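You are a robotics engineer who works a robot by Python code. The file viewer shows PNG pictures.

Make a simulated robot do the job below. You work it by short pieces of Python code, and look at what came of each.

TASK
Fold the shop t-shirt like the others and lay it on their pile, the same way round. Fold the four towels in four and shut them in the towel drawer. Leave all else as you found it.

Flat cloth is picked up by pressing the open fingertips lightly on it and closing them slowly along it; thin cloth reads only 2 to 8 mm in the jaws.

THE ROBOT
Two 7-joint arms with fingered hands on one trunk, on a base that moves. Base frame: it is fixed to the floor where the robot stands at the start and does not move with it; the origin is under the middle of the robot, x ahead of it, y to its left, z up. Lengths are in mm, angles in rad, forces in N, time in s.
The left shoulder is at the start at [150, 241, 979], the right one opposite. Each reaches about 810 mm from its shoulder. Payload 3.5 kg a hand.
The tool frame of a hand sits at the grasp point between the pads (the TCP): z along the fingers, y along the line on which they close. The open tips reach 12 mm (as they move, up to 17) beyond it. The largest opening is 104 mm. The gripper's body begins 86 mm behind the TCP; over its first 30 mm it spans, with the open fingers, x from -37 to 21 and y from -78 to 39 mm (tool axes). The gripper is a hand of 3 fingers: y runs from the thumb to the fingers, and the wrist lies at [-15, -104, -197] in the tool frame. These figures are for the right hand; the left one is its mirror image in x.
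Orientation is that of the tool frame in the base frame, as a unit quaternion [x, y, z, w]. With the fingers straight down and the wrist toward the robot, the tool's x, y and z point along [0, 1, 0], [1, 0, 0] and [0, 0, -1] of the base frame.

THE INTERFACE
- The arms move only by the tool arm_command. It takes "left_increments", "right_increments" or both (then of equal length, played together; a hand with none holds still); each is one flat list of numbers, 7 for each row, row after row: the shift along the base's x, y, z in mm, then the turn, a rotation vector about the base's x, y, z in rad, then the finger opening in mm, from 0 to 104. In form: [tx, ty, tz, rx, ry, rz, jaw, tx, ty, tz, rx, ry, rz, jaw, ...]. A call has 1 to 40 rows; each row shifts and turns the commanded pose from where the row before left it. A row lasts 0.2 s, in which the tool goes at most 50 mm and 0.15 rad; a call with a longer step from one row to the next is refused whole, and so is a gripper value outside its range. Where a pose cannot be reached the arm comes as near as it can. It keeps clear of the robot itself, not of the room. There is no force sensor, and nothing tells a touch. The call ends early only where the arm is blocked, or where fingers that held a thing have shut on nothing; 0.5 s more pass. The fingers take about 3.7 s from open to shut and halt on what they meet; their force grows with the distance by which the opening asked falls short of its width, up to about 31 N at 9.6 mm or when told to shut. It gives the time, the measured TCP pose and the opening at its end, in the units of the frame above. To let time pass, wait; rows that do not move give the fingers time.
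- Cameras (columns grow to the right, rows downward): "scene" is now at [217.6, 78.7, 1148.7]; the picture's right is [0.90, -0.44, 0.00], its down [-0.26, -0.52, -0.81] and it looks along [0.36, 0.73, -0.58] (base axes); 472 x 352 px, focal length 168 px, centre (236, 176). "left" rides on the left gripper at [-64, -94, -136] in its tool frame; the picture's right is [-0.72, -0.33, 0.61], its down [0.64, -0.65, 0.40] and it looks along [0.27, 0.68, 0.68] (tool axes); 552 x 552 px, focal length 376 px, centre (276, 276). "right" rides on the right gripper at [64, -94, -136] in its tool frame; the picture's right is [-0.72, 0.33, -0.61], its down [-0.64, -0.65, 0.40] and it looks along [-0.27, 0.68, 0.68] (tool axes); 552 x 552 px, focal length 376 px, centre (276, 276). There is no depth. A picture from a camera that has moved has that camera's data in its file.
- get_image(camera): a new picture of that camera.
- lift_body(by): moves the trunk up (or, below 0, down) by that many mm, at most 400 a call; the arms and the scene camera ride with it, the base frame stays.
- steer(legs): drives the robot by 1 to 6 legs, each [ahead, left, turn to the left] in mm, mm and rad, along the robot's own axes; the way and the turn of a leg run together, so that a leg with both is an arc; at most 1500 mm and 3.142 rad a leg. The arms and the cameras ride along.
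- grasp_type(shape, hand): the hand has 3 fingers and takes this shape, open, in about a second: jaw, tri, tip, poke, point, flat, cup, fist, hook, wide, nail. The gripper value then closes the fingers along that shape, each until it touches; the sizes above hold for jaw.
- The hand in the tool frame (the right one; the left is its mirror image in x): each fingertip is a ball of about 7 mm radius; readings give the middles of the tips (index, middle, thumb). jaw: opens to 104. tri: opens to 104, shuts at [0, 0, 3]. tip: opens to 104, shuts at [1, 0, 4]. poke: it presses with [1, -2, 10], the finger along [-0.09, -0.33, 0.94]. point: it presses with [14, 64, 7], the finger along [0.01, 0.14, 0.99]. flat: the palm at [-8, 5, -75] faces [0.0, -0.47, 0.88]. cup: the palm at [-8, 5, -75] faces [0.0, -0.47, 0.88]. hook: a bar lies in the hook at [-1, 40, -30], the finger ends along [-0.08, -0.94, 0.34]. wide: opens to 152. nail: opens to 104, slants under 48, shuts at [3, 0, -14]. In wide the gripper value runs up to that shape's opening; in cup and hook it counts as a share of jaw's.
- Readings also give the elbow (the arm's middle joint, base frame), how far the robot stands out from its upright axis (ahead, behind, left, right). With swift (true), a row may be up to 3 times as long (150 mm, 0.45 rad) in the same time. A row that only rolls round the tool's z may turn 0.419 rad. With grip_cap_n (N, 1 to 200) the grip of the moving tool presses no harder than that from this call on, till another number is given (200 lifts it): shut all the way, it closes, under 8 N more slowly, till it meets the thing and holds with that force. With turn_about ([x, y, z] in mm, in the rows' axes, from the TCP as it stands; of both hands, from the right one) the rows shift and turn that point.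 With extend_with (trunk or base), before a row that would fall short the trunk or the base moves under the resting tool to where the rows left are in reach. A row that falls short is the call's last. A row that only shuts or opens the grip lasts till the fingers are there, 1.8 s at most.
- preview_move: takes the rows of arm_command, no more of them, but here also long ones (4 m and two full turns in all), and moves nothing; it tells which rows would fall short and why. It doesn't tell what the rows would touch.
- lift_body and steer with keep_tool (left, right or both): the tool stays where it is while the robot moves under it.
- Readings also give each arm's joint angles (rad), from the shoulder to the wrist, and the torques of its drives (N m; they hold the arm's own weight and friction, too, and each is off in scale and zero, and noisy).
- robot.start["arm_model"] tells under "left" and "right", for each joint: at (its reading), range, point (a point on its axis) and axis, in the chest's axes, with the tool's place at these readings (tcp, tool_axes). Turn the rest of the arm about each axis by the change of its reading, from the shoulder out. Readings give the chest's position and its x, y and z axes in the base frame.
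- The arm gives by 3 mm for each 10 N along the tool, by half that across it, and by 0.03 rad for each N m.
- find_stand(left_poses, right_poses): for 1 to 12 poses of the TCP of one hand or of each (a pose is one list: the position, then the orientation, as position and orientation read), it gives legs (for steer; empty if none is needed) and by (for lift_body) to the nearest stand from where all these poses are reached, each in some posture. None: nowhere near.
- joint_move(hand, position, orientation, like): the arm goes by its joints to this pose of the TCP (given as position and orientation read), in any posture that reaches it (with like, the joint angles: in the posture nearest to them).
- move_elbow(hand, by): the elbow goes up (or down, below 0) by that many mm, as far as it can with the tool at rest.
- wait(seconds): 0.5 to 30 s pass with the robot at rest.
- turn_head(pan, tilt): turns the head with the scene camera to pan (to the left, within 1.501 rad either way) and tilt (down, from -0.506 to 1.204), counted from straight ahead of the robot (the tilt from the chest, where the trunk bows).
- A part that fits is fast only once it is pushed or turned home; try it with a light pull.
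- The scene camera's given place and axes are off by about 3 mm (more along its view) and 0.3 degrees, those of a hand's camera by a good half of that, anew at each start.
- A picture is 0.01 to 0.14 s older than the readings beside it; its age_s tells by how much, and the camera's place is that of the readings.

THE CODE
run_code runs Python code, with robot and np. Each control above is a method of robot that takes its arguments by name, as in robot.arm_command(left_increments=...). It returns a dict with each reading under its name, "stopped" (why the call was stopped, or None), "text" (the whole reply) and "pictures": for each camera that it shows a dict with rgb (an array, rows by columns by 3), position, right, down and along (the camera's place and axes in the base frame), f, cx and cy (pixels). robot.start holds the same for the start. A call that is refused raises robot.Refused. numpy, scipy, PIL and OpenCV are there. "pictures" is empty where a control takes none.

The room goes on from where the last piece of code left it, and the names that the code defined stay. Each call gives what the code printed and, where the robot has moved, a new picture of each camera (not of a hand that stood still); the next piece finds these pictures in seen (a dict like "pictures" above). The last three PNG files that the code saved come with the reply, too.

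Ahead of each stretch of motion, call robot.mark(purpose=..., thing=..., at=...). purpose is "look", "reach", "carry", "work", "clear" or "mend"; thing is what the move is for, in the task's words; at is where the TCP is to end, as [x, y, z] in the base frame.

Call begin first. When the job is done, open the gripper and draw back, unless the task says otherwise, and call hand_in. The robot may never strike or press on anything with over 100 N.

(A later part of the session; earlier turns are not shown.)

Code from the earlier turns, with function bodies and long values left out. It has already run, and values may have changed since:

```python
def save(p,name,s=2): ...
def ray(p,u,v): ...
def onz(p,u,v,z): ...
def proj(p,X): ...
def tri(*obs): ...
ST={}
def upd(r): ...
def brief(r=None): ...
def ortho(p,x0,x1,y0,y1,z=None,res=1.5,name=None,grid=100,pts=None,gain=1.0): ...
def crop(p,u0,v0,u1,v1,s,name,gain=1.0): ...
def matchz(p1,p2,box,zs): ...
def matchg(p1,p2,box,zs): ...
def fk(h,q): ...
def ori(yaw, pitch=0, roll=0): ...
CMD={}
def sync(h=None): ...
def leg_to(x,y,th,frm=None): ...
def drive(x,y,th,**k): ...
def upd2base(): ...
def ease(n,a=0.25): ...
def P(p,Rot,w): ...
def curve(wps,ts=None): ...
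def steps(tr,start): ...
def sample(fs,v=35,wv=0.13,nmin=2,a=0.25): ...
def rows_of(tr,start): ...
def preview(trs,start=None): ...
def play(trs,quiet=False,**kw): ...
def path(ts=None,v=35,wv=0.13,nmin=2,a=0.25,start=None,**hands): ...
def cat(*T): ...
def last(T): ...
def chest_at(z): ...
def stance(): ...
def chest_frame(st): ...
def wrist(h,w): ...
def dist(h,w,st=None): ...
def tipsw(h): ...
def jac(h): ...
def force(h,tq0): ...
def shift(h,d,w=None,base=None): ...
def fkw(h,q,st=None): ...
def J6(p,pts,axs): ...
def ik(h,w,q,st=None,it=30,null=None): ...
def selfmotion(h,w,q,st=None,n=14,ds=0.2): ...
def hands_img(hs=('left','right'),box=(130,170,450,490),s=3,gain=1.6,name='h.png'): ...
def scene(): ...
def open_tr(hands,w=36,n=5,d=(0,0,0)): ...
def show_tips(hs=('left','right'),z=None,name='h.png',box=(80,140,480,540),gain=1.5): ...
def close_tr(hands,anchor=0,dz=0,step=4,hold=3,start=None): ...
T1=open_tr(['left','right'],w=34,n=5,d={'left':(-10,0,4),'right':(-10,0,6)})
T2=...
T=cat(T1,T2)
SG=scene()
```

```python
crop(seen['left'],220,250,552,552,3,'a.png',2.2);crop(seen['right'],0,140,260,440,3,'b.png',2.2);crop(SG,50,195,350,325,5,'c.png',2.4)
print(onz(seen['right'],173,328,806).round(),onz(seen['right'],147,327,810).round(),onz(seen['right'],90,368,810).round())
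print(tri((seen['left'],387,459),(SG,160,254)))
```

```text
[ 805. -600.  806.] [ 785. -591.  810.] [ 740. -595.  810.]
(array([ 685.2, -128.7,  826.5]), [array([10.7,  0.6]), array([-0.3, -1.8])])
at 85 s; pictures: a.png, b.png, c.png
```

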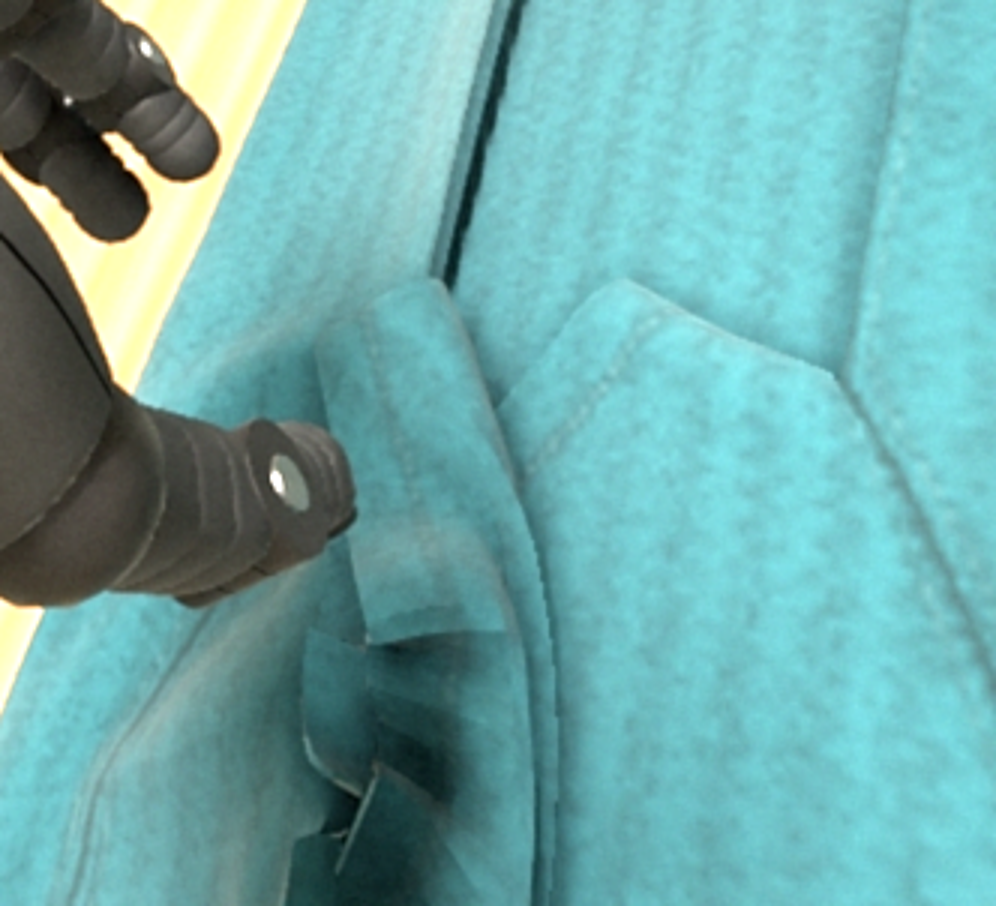

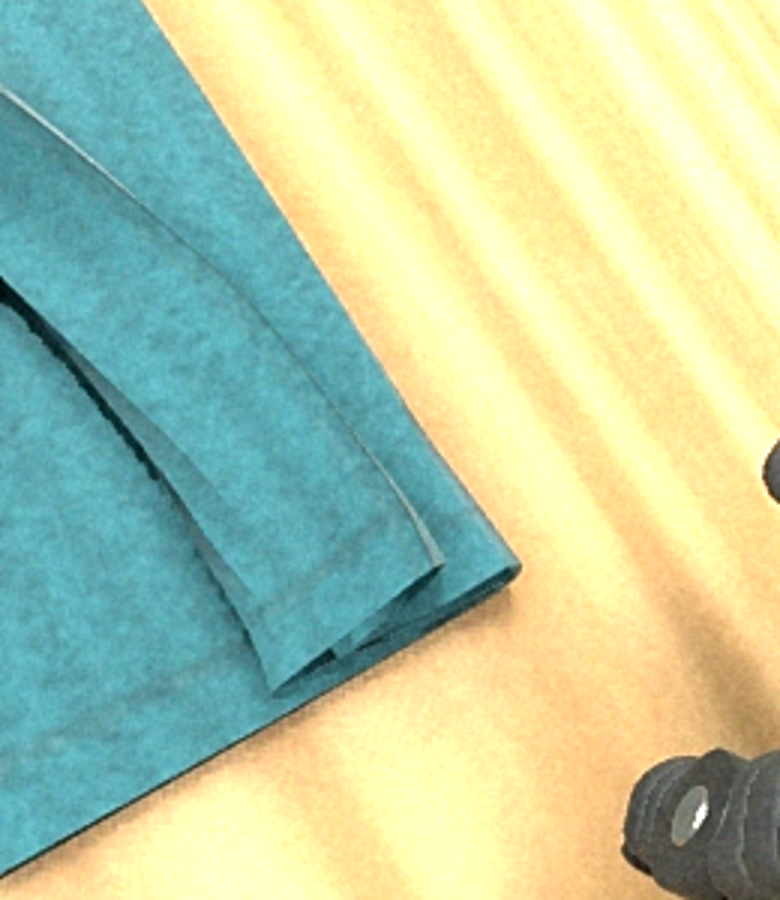

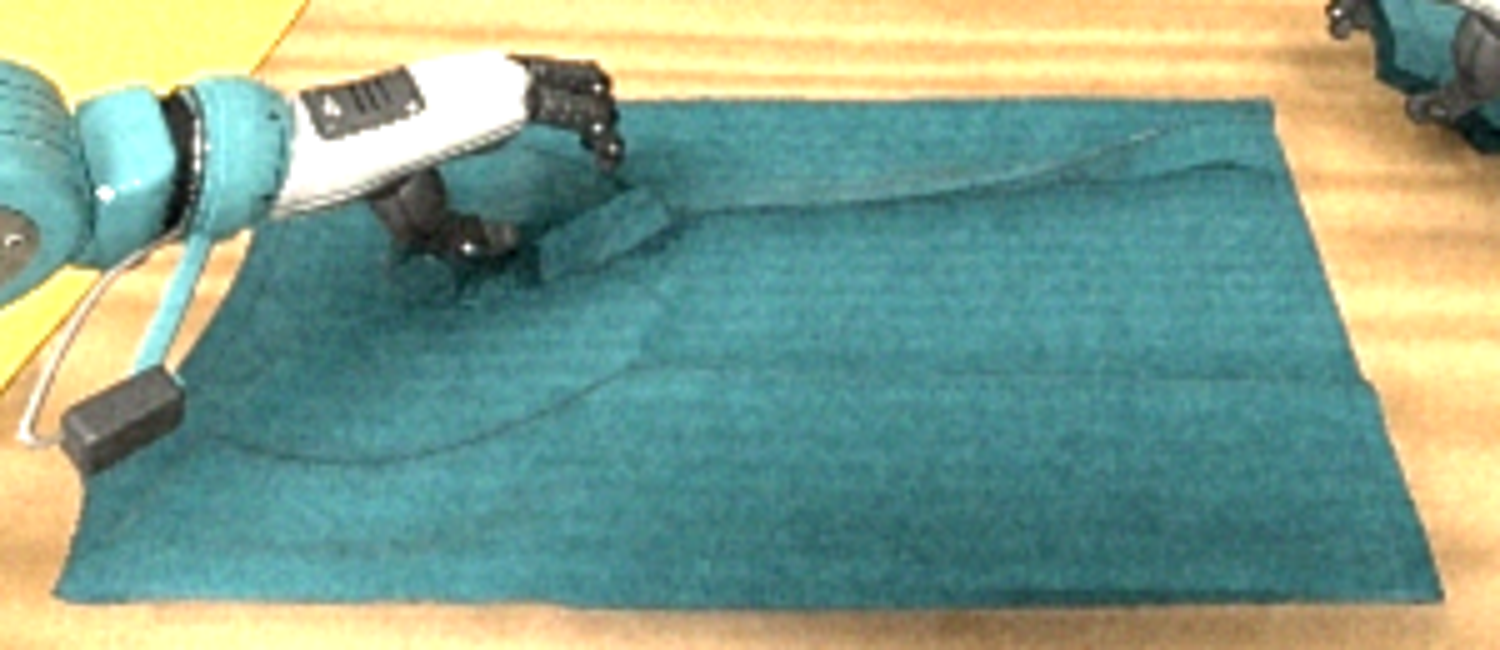

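```python
L=seen['left']
print(tri((L,387.7,460),(SG,158.5,250.5)));print(tri((L,326.7,365),(SG,176.4,232.6)));print(tri((L,366.7,343.3),(SG,184.4,237.4)));print(tri((L,343,464),(SG,156,245)))
print('near cuff corner',tri((L,429,343),(SG,181.5,252)), onz(L,429,343,805))
robot.mark(purpose='look',thing='room at the pile end of the table',at=[760,-640,900])
r=upd(robot.turn_head(pan=-1.2,tilt=0.6));SH=scene();save(SH,'a.png',3)
ortho(SH,-600,1500,-2200,-500,z=0,res=2.2,name='b.png',gain=1.6,grid=200)
```

```text
(array([ 687.3, -126.4,  832. ]), [array([-0.5, -0.1]), array([0. , 0.1])])
(array([ 735.3, -171. ,  843.6]), [array([-0.6,  0. ]), array([0.1, 0.1])])
(array([ 724.5, -194.5,  827.6]), [array([-3.8, -0. ]), array([0.2, 0.8])])
(array([ 701.2, -118.1,  843.8]), [array([ 4.5, -0.1]), array([-0.2, -0.7])])
near cuff corner (array([ 679.4, -193.6,  828.5]), [array([-2.7, -0.2]), array([0. , 0.5])]) [ 691.528 -205.889  805.   ]
at 87 s; pictures: scene, a.png, b.png
```

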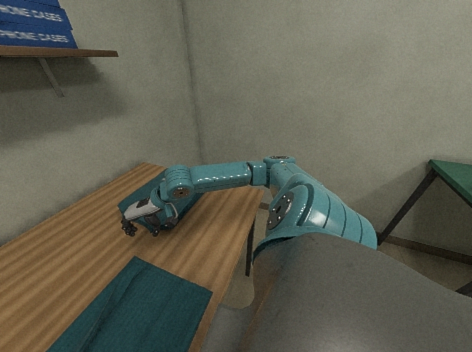

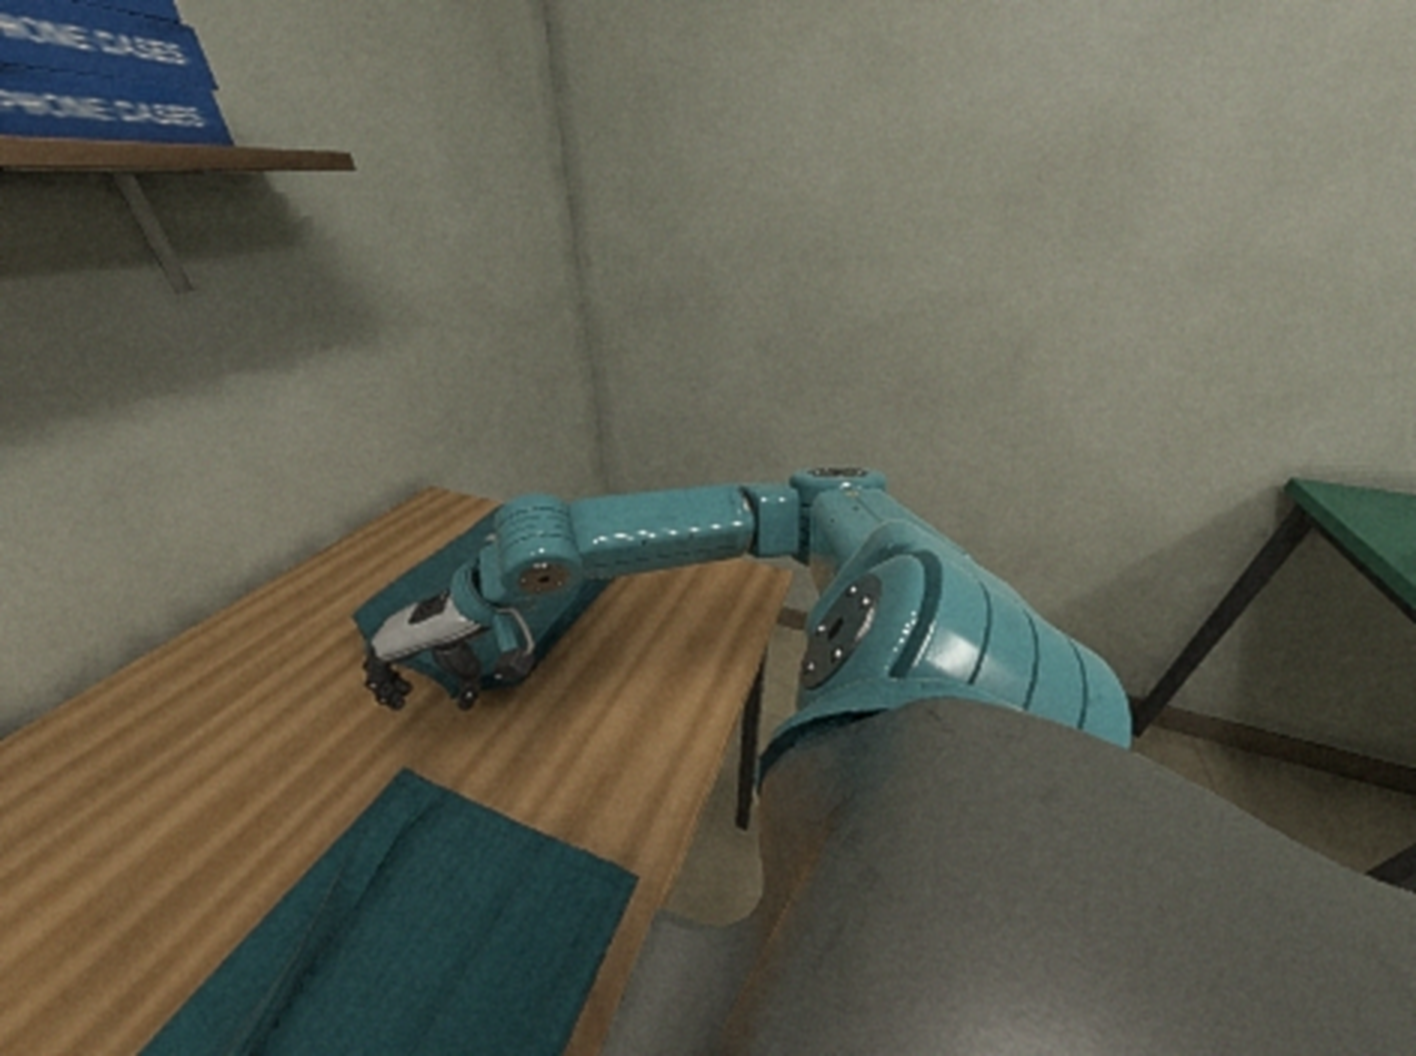

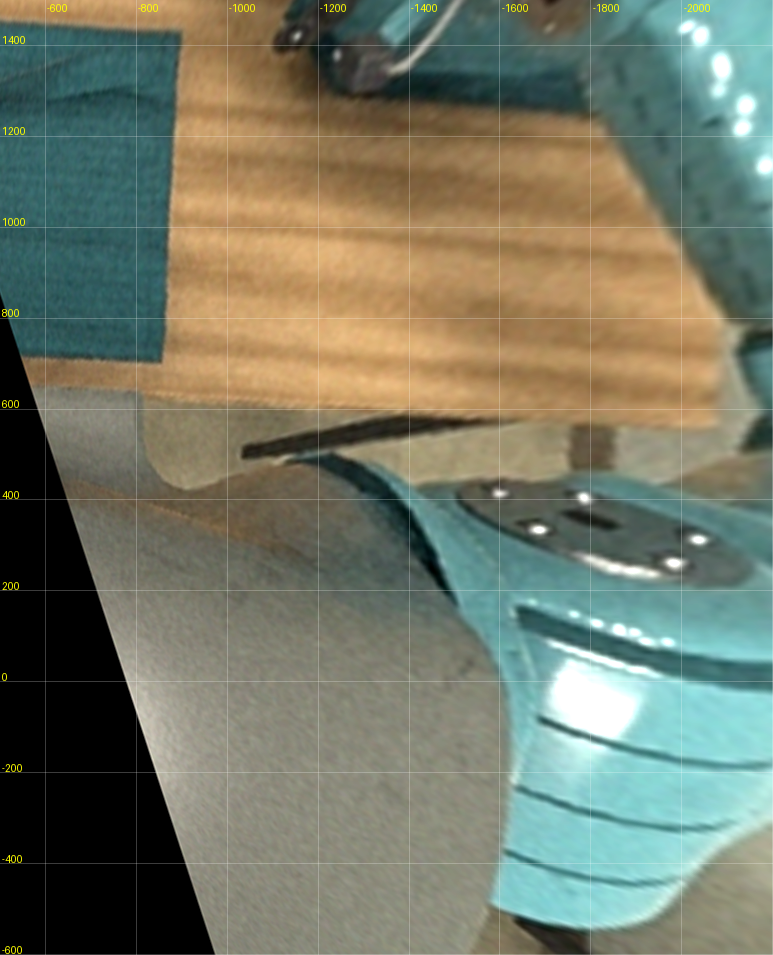

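```python
r=upd(robot.turn_head(pan=0.0,tilt=0.85))
robot.mark(purpose='work',thing='shop t-shirt, smooth the sleeve and hem flat',at=[650,-135,822])
T0=path(left=[P([770,-140,860],ori(-75,4),48),P([778,-140,826],ori(-82),48)],right=[P([798,-575,862],ori(70,2),48),P([801,-562,822],ori(85),48)],ts=[0,.7,1])
T1=path(start=last(T0),left=[P([700,-135,824],ori(-82),48),P([640,-132,822],ori(-82),48),P([630,-135,865],ori(-78),48)],
        right=[P([735,-558,821],ori(85),48),P([680,-555,820],ori(85),48),P([670,-560,865],ori(78),48)],v=22)
T=cat(T0,T1)
if preview(T): play(T)
SG=scene();ortho(SG,450,1100,-800,200,name='a.png',gain=2,res=0.8,grid=50)
```

```text
preview(27 rows,k=1): every row is in reach
left p [ 629.1 -136.1  865.3] err [-0.9 -1.1  0.3] rot 0.007 w 47.7 tips [[-5.7, 30.7, 3.7], [10.5, 31.4, 4.4], [-0.8, -32.2, 2.9]] 
   q [0.346, 1.162, -0.396, 2.356, 1.431, -1.138, -0.48] tq [5.52, 6.89, 4.19, 1.78, 0.28, 0.4, 0.08] el [436.0, 175.0, 1034.1]
right p [ 670.5 -560.1  864.6] err [ 0.5 -0.1 -0.4] rot 0.006 w 46.8 tips [[6.4, 31.0, 3.4], [-11.4, 31.9, 4.7], [0.3, -32.5, 3.5]] 
   q [0.787, 1.065, -0.757, 2.075, 1.56, -1.176, -0.668] tq [7.39, 5.57, 4.75, 2.23, 0.46, 0.25, 0.0] el [442.0, -834.0, 1036.0]
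at 94 s; pictures: scene, right, left, a.png
```

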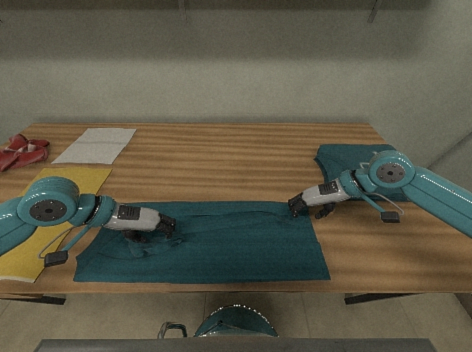

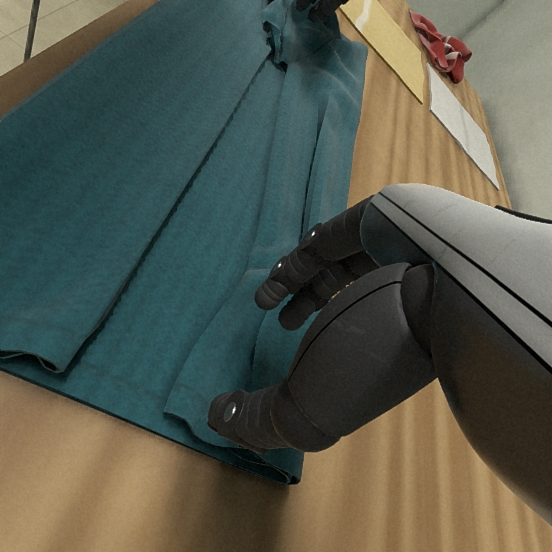

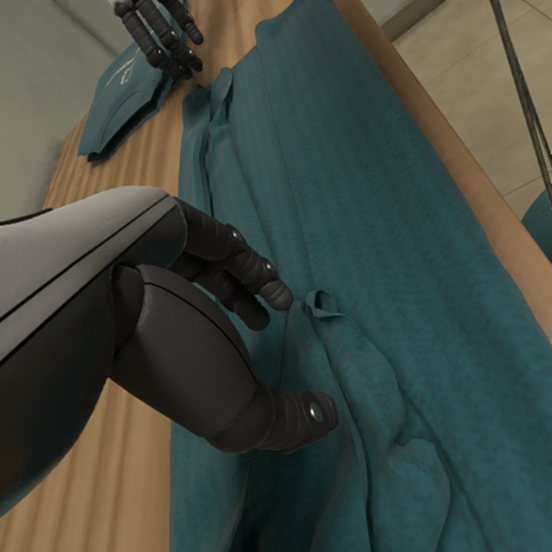

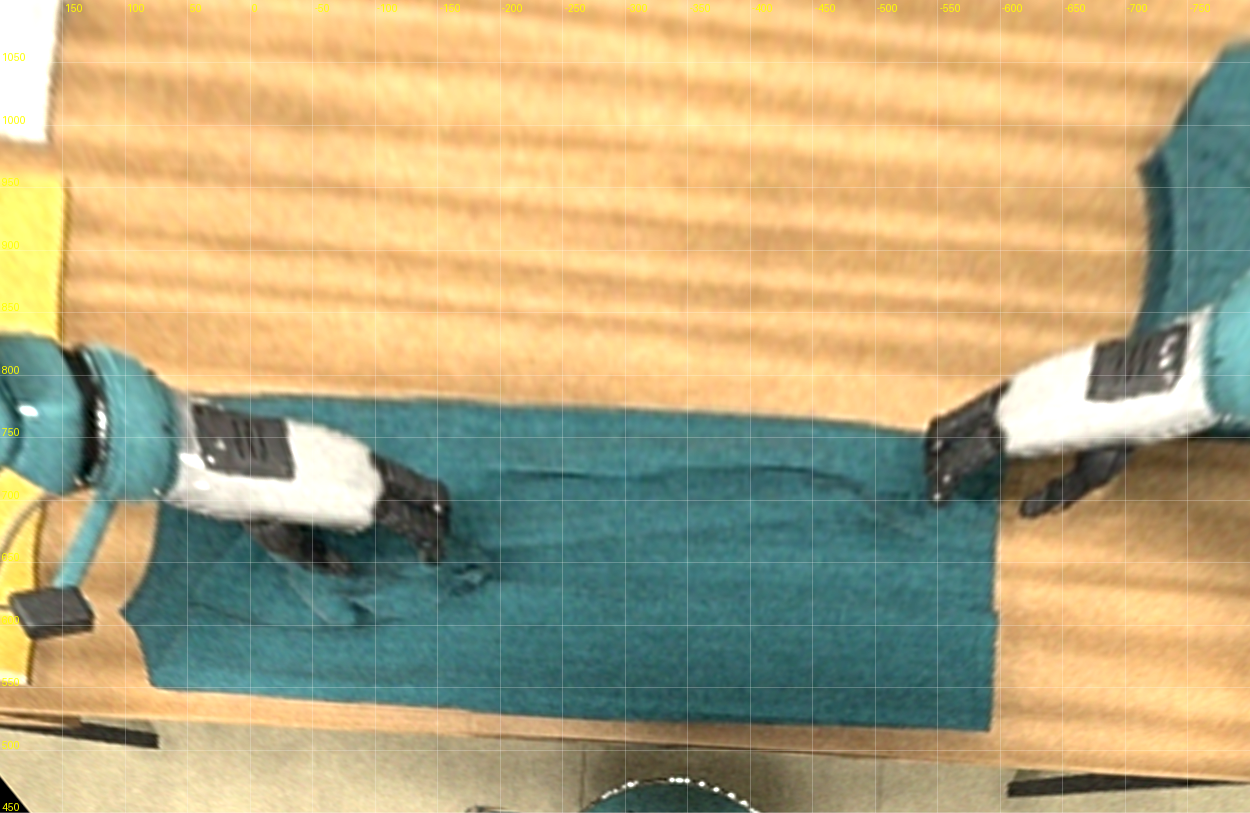

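```python
crop(seen['right'],0,0,400,520,2,'a.png',2.0);crop(seen['left'],140,0,552,552,2,'b.png',2.0);crop(SG,60,185,345,295,5,'c.png',2.4)
Rr=seen['right']
for uv,z in(((292,485),803),((163,412),812),((63,373),806),((0,372),802),((366,43),808)): print(uv,onz(Rr,*uv,z).round())
```

```text
(292, 485) [ 750. -596.  803.]
(163, 412) [ 654. -586.  812.]
(63, 373) [ 605. -585.  806.]
(0, 372) [ 583. -592.  802.]
(366, 43) [782. 136. 808.]
at 94 s; pictures: a.png, b.png, c.png
```

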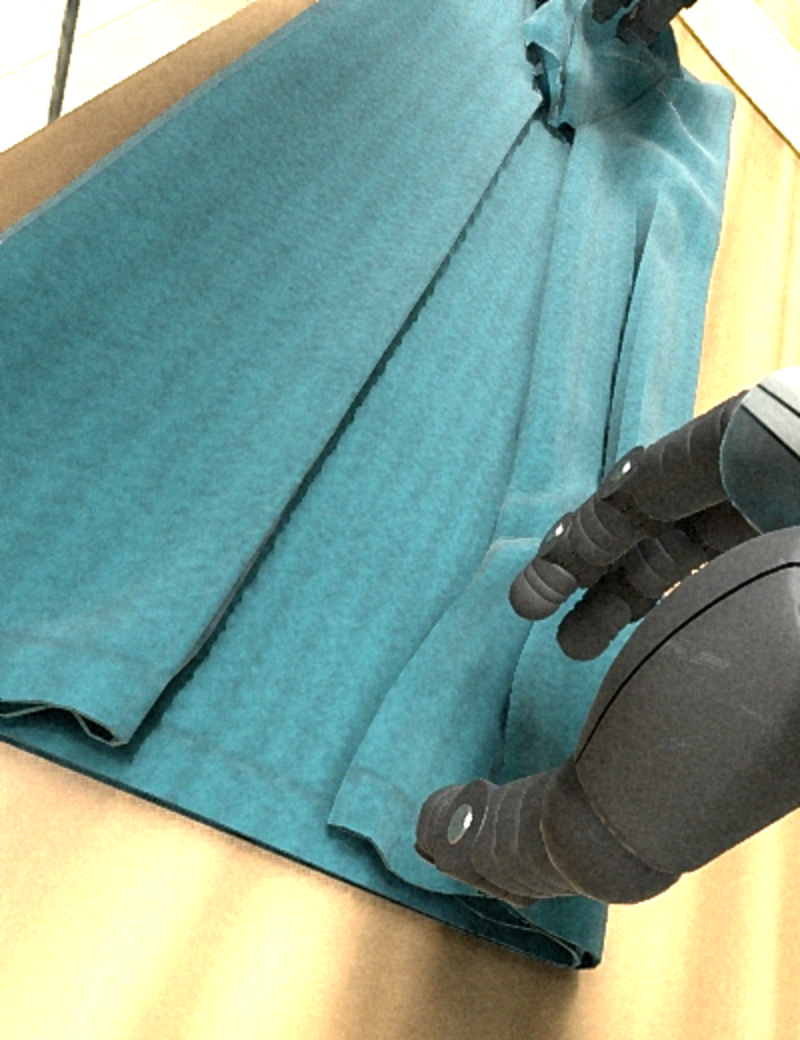

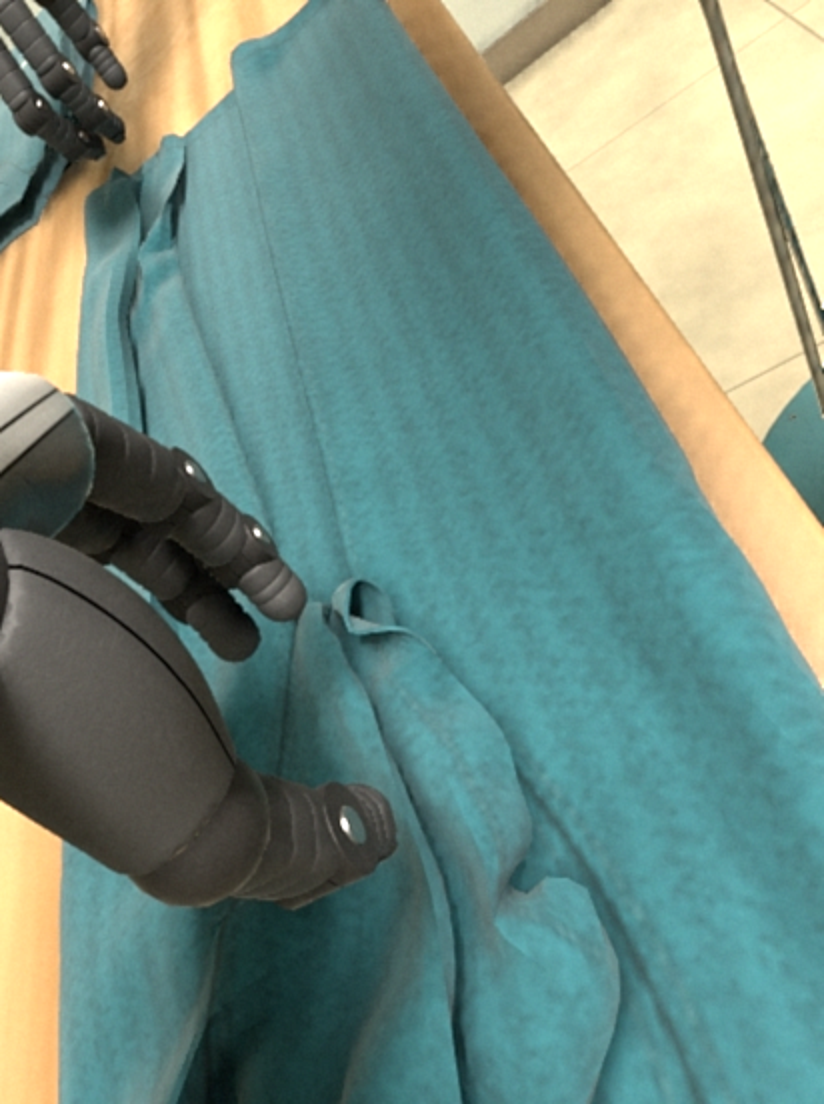

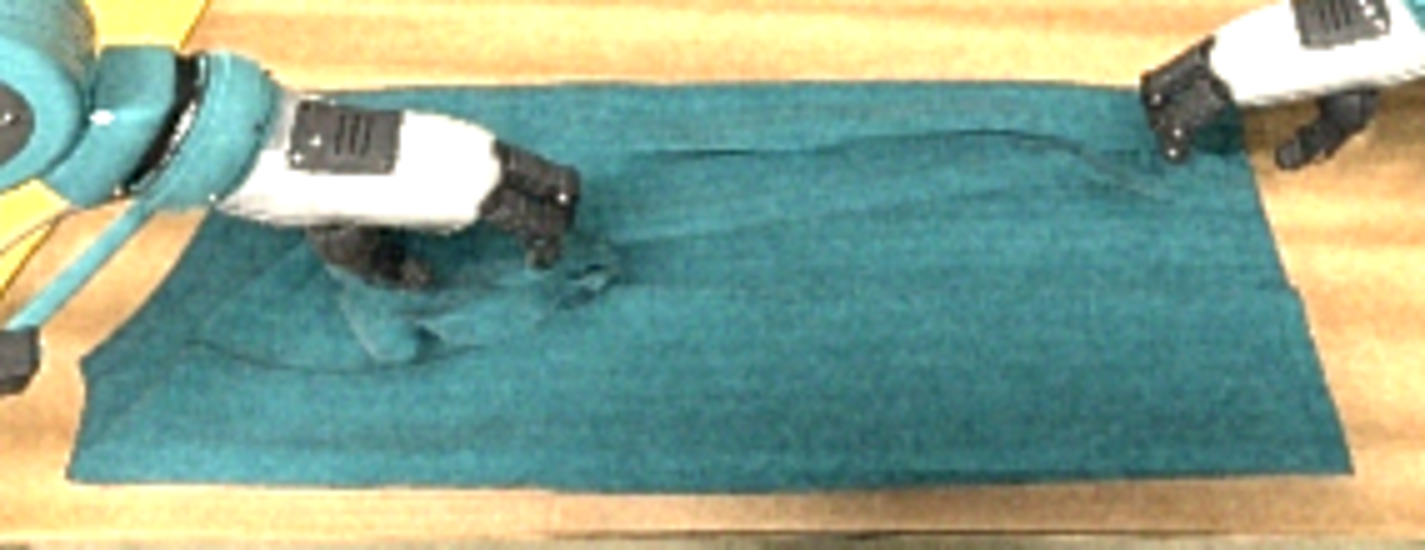

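```python
L=seen['left'];Rr=seen['right']
crop(L,170,0,300,130,8,'a.png',2.2);crop(Rr,230,0,380,150,7,'b.png',2.2);crop(Rr,130,330,320,500,6,'c.png',2.4)
print('far flap corner',tri((Rr,163,412),(L,222.5,67.5)));print('near flap corner',tri((Rr,63,373),(L,257.5,22.5)));print('cuff',tri((Rr,280,62),(L,315,300)))
print('fold at hem',tri((Rr,299,481),(L,184,101)))
```

```text
far flap corner (array([ 659.7, -586.1,  815.8]), [array([12.8,  2.4]), array([ 4.4, -2.1])])
near flap corner (array([ 600.5, -590.1,  824.8]), [array([-7.5, -2.3]), array([-1.9,  1.6])])
cuff (array([ 640.5, -193.1,  811.3]), [array([-3.7, -1.4]), array([-6.2,  2.2])])
fold at hem (array([ 739.8, -596.3,  819.6]), [array([-1. , -0.1]), array([-0.4,  0. ])])
at 94 s; pictures: a.png, b.png, c.png
```

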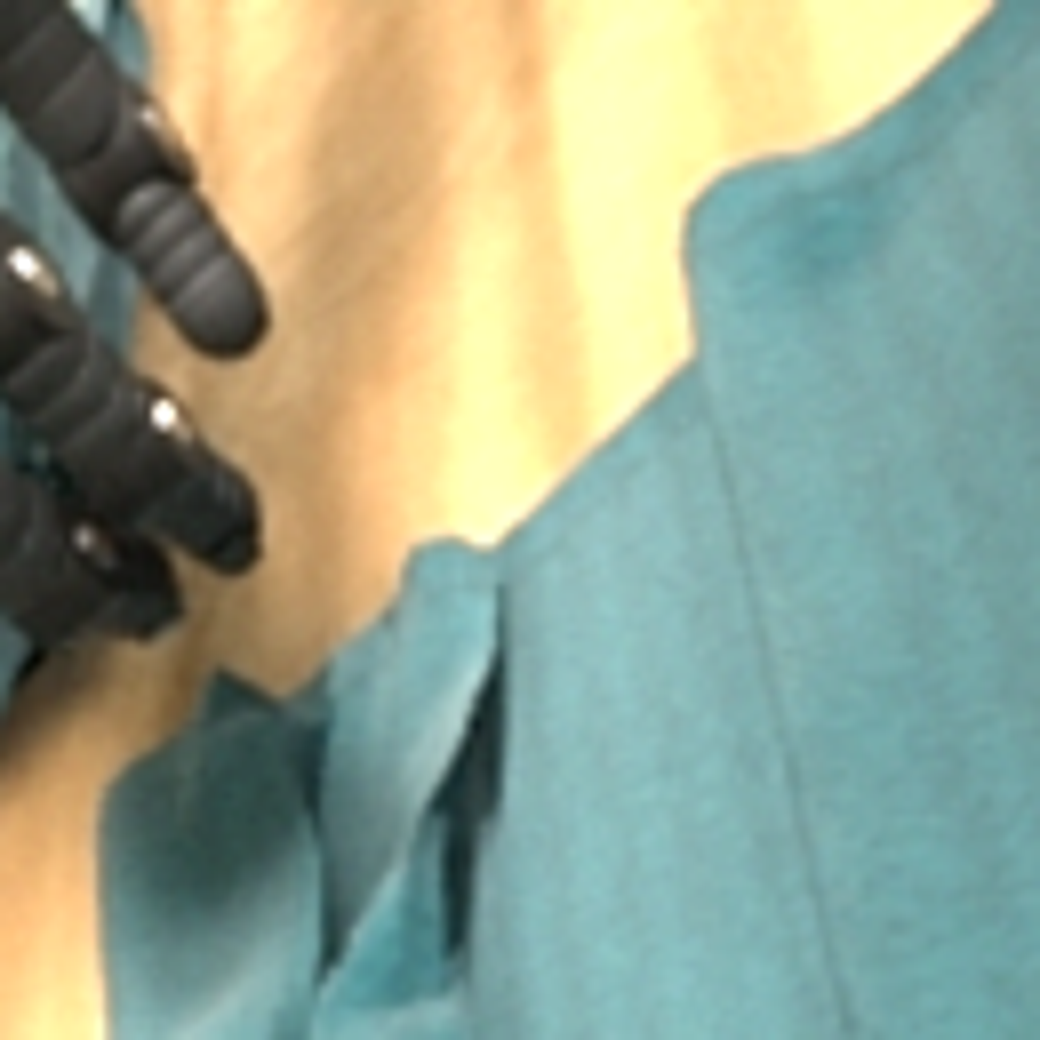

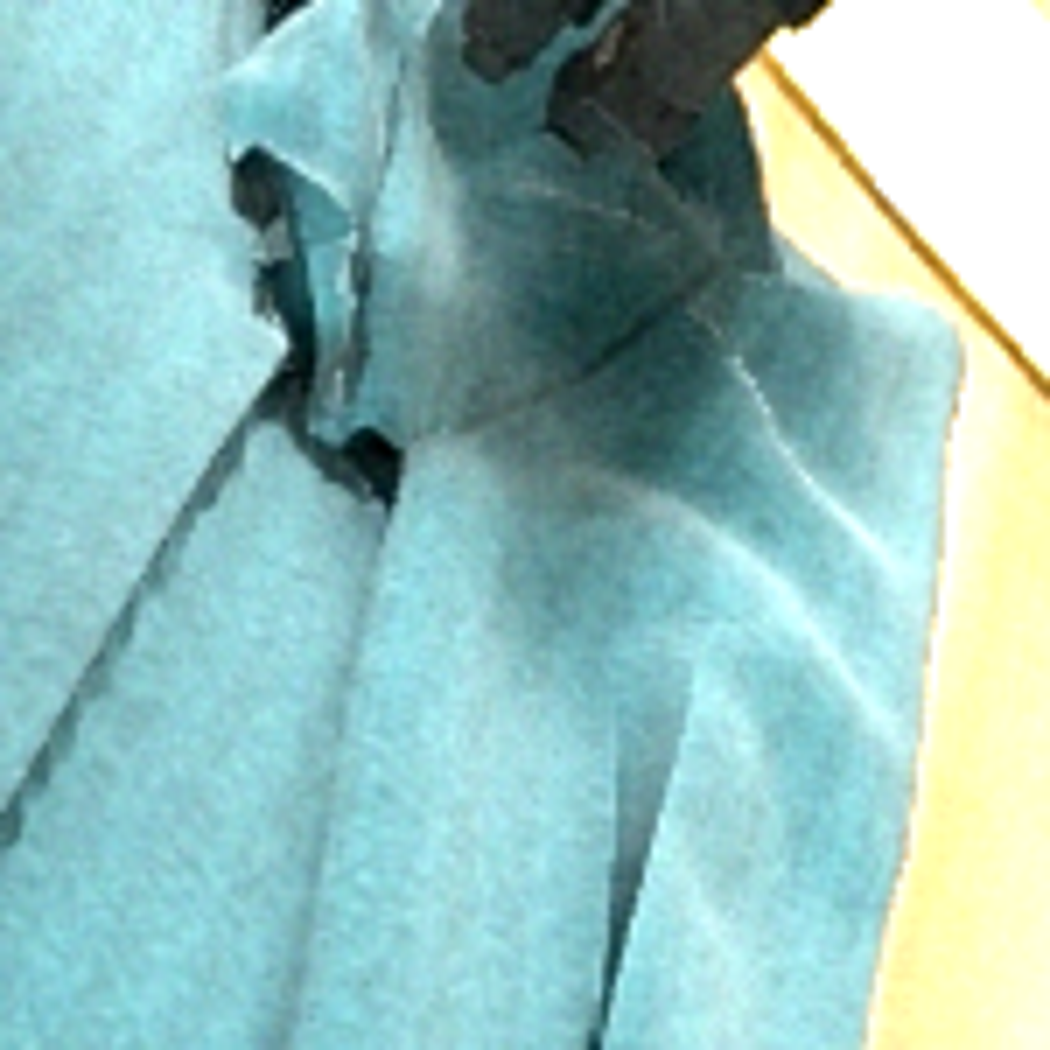

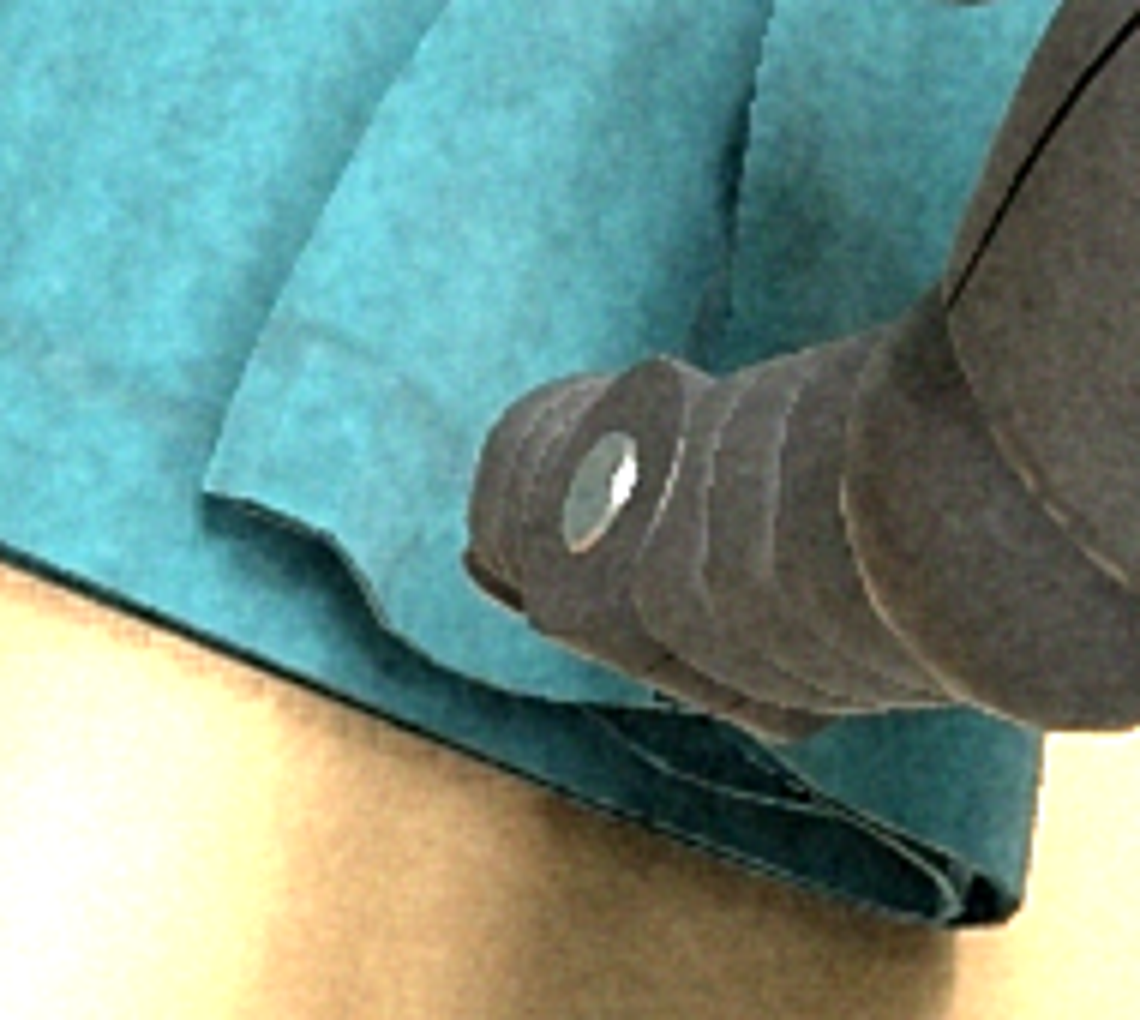

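```python
robot.mark(purpose='mend',thing='shop t-shirt, far flap pleated by the brushing',at=[672,-572,817])
T1=path(left=[P([638,-108,838],ori(-82),60),P([638,-108,819],ori(-82),60)],right=[P([674,-570,838],ori(84),54),P([674,-570,816.5],ori(84),54)],nmin=6)
T2=close_tr(['left','right'],anchor=0,start=last(T1))
T=cat(T1,T2)
if preview(T): play(T,grip_cap_n=15)
hands_img(box=(120,200,440,520),gain=2,name='b.png')
T=path(left=[P([665,-108,865],ori(-82),0)],right=[P([688,-571,850],ori(84),0)],nmin=5)
if min(ST['left']['w'],ST['right']['w'])>1.5: play(T)
hands_img(box=(60,140,500,552),gain=2)
```

```text
preview(23 rows,k=1): every row is in reach
left p [ 637.2 -109.4  820.2] err [-0.8 -1.4  1.2] rot 0.003 w 9.0 tips [[-7.5, 10.4, 3.3], [11.4, 9.7, 3.1], [-1.1, -5.3, 0.7]] 
   q [0.253, 1.171, -0.412, 2.206, 1.487, -1.063, -0.745] tq [4.85, 8.66, 3.7, 1.47, 0.13, -0.13, 0.19] el [424.0, 177.0, 1032.0]
right p [ 674.1 -569.7  816.9] err [0.1 0.3 0.4] rot 0.003 w 10.0 tips [[7.0, 9.8, 2.8], [-11.4, 11.3, 3.4], [0.8, -5.1, 0.4]] 
   q [0.737, 1.011, -0.798, 1.93, 1.581, -1.175, -0.906] tq [6.94, 6.21, 4.26, 2.4, 0.32, 0.14, 0.05] el [443.0, -825.0, 1018.0]
left p [ 664.1 -108.8  865. ] err [-0.9 -0.8  0. ] rot 0.003 w 7.4 tips [[-7.3, 11.2, 4.5], [11.6, 9.0, 2.9], [-2.1, -4.9, -0.2]] 
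   q [0.431, 1.138, -0.398, 2.176, 1.567, -1.21, -0.698] tq [6.23, 7.13, 4.55, 1.26, 0.31, 0.21, 0.11] el [448.0, 171.0, 1032.0]
right p [ 688.2 -571.3  850. ] err [ 0.2 -0.3  0. ] rot 0.005 w 9.9 tips [[7.0, 9.8, 2.8], [-11.4, 11.3, 3.4], [0.8, -5.1, 0.4]] 
   q [0.819, 0.997, -0.77, 1.92, 1.621, -1.255, -0.871] tq [7.82, 6.69, 4.73, 2.18, 0.38, 0.22, 0.02] el [456.0, -823.0, 1026.0]
at 104 s; pictures: scene, right, left, b.png, h.png
```

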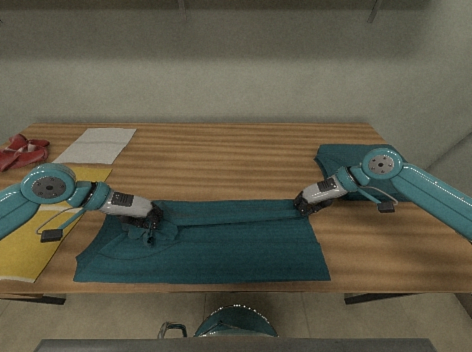

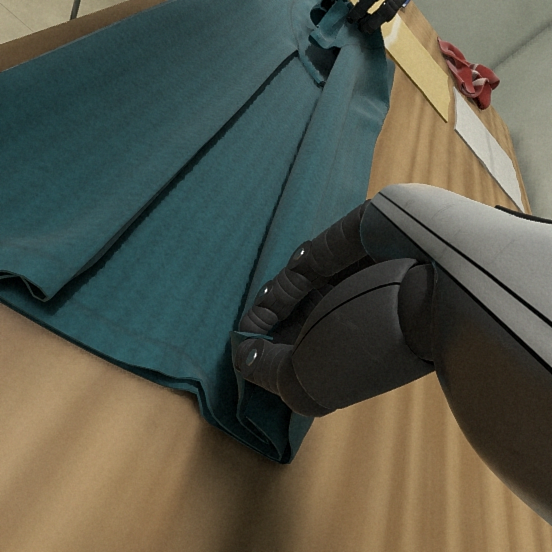

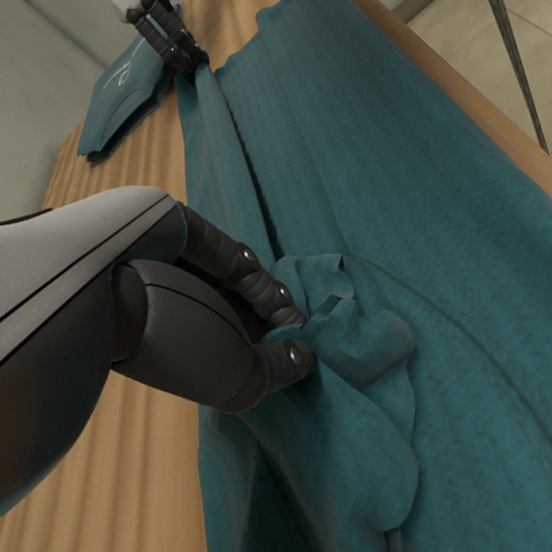

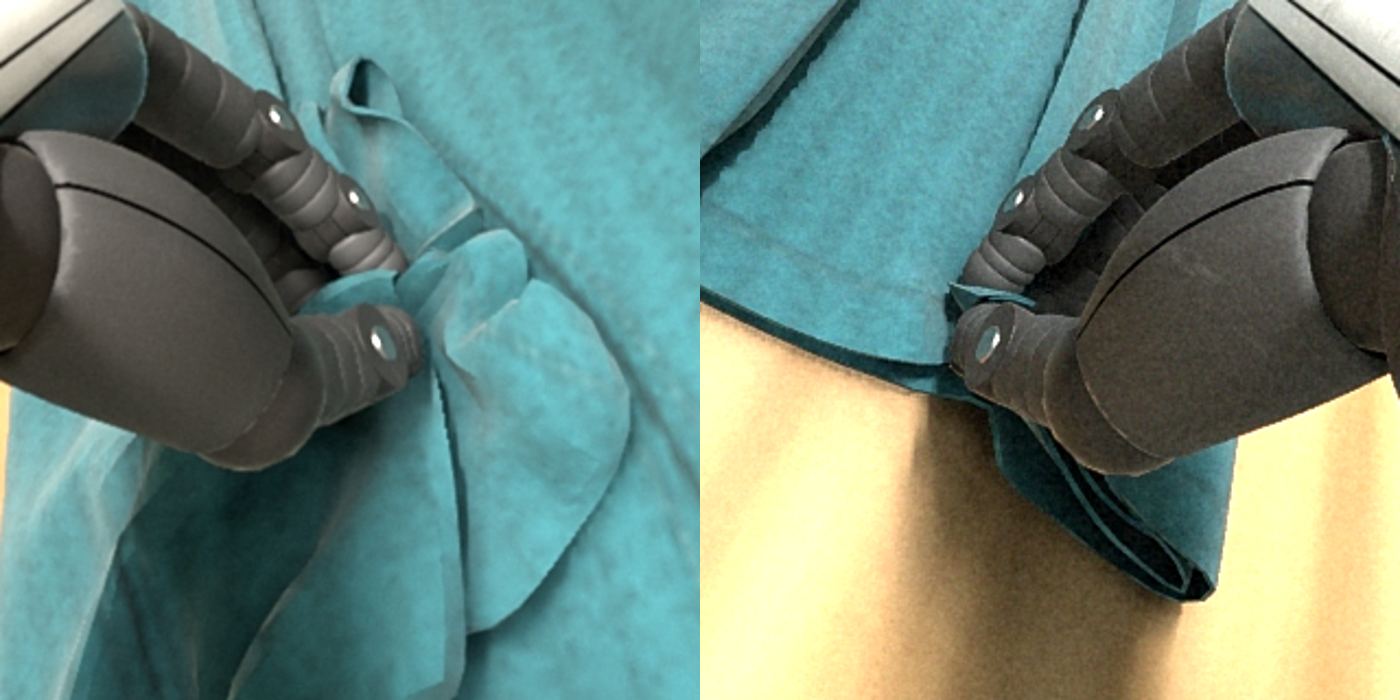

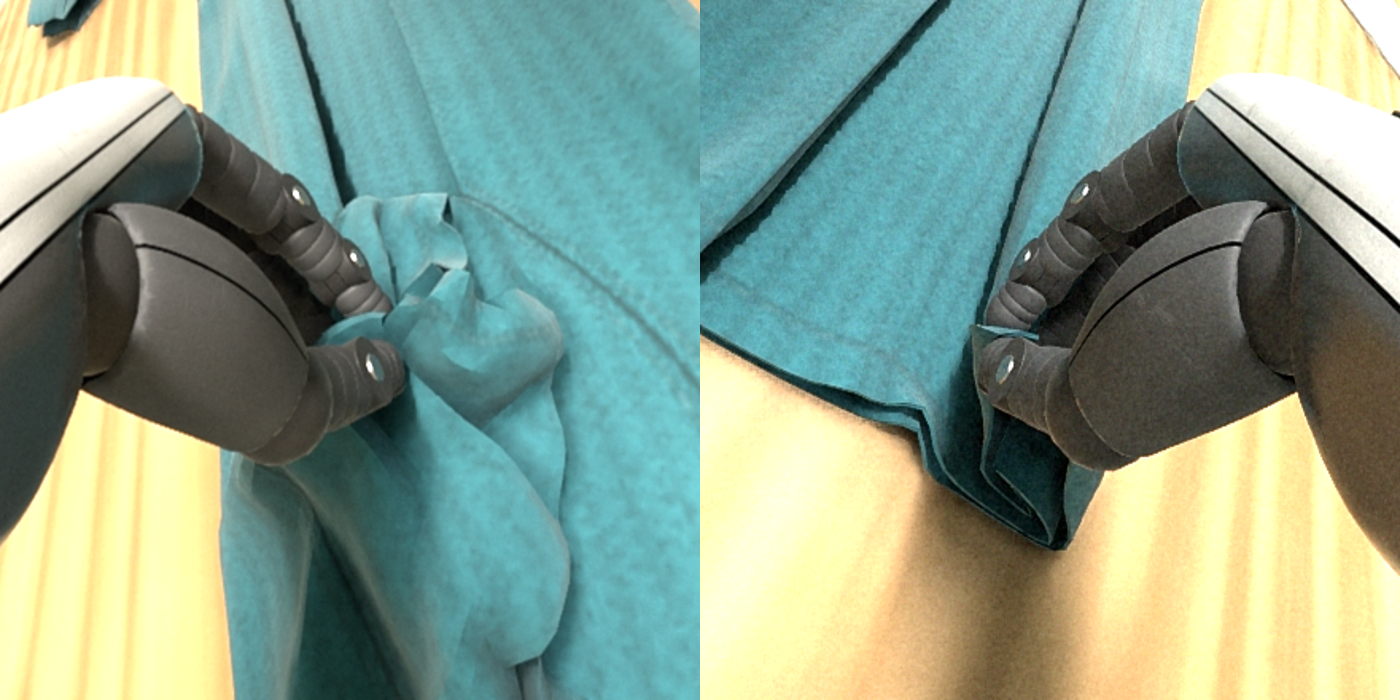

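```python
T=path(left=[P([740,-110,920],ori(-82),0),P([825,-114,925],ori(-82),0),P([900,-118,872],ori(-82),0)],
       right=[P([740,-574,898],ori(84),0),P([805,-578,892],ori(84),0),P([860,-582,836],ori(84),0)],v=28)
if preview(T): play(T)
SG=scene();ortho(SG,450,1100,-800,200,name='a.png',gain=2,res=0.8,grid=50)
```

```text
preview(13 rows,k=1): every row is in reach
left p [ 898.5 -119.   872.4] err [-1.5 -1.   0.4] rot 0.003 w 7.3 tips [[-7.3, 11.2, 4.5], [11.6, 9.0, 2.9], [-2.1, -4.9, -0.2]] 
   q [1.203, 0.517, -0.658, 0.967, 1.428, -1.508, -1.173] tq [14.39, 2.82, 3.8, 3.09, 0.29, 0.15, 0.14] el [623.0, 25.0, 1038.0]
right p [ 860.7 -582.7  835.3] err [ 0.7 -0.7 -0.7] rot 0.005 w 9.7 tips [[7.0, 9.8, 2.8], [-11.4, 11.3, 3.4], [0.8, -5.1, 0.4]] 
   q [1.22, 0.485, -0.836, 0.892, 1.553, -1.452, -1.33] tq [13.85, 2.79, 3.21, 2.98, 0.42, -0.05, 0.0] el [587.0, -710.0, 1037.0]
at 108 s; pictures: scene, right, left, a.png
```

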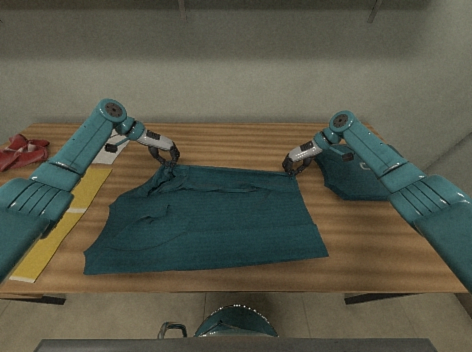

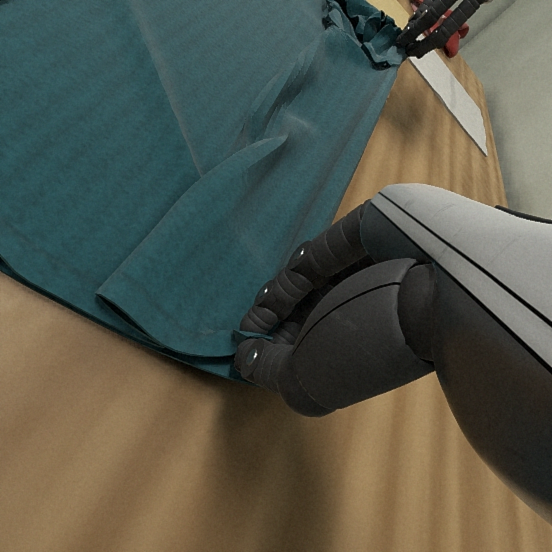

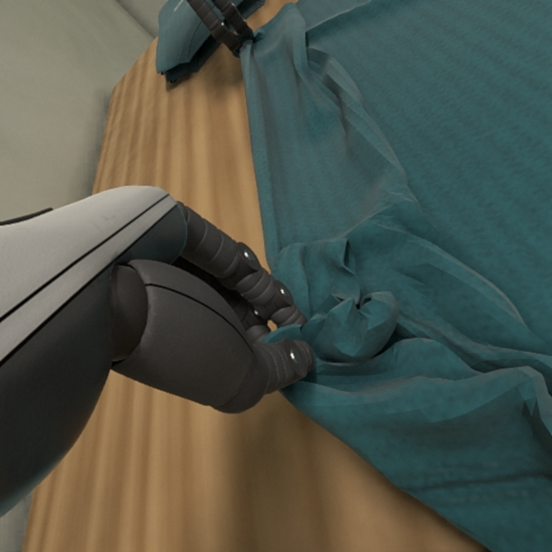

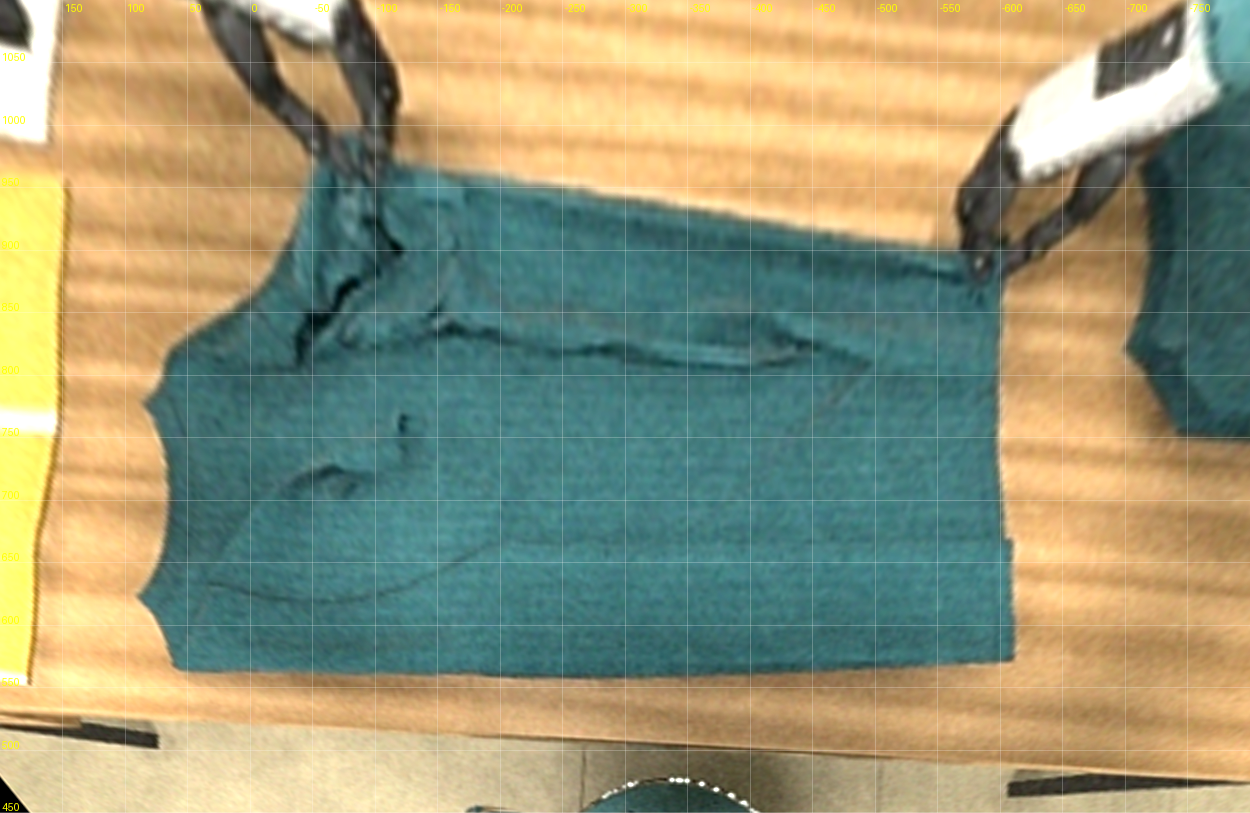

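```python
crop(seen['right'],40,0,440,420,3,'a.png',2.2);crop(seen['left'],200,0,552,552,2,'b.png',2.2);crop(SG,70,150,345,285,5,'c.png',2.4)
```

```text
at 108 s; pictures: a.png, b.png, c.png
```

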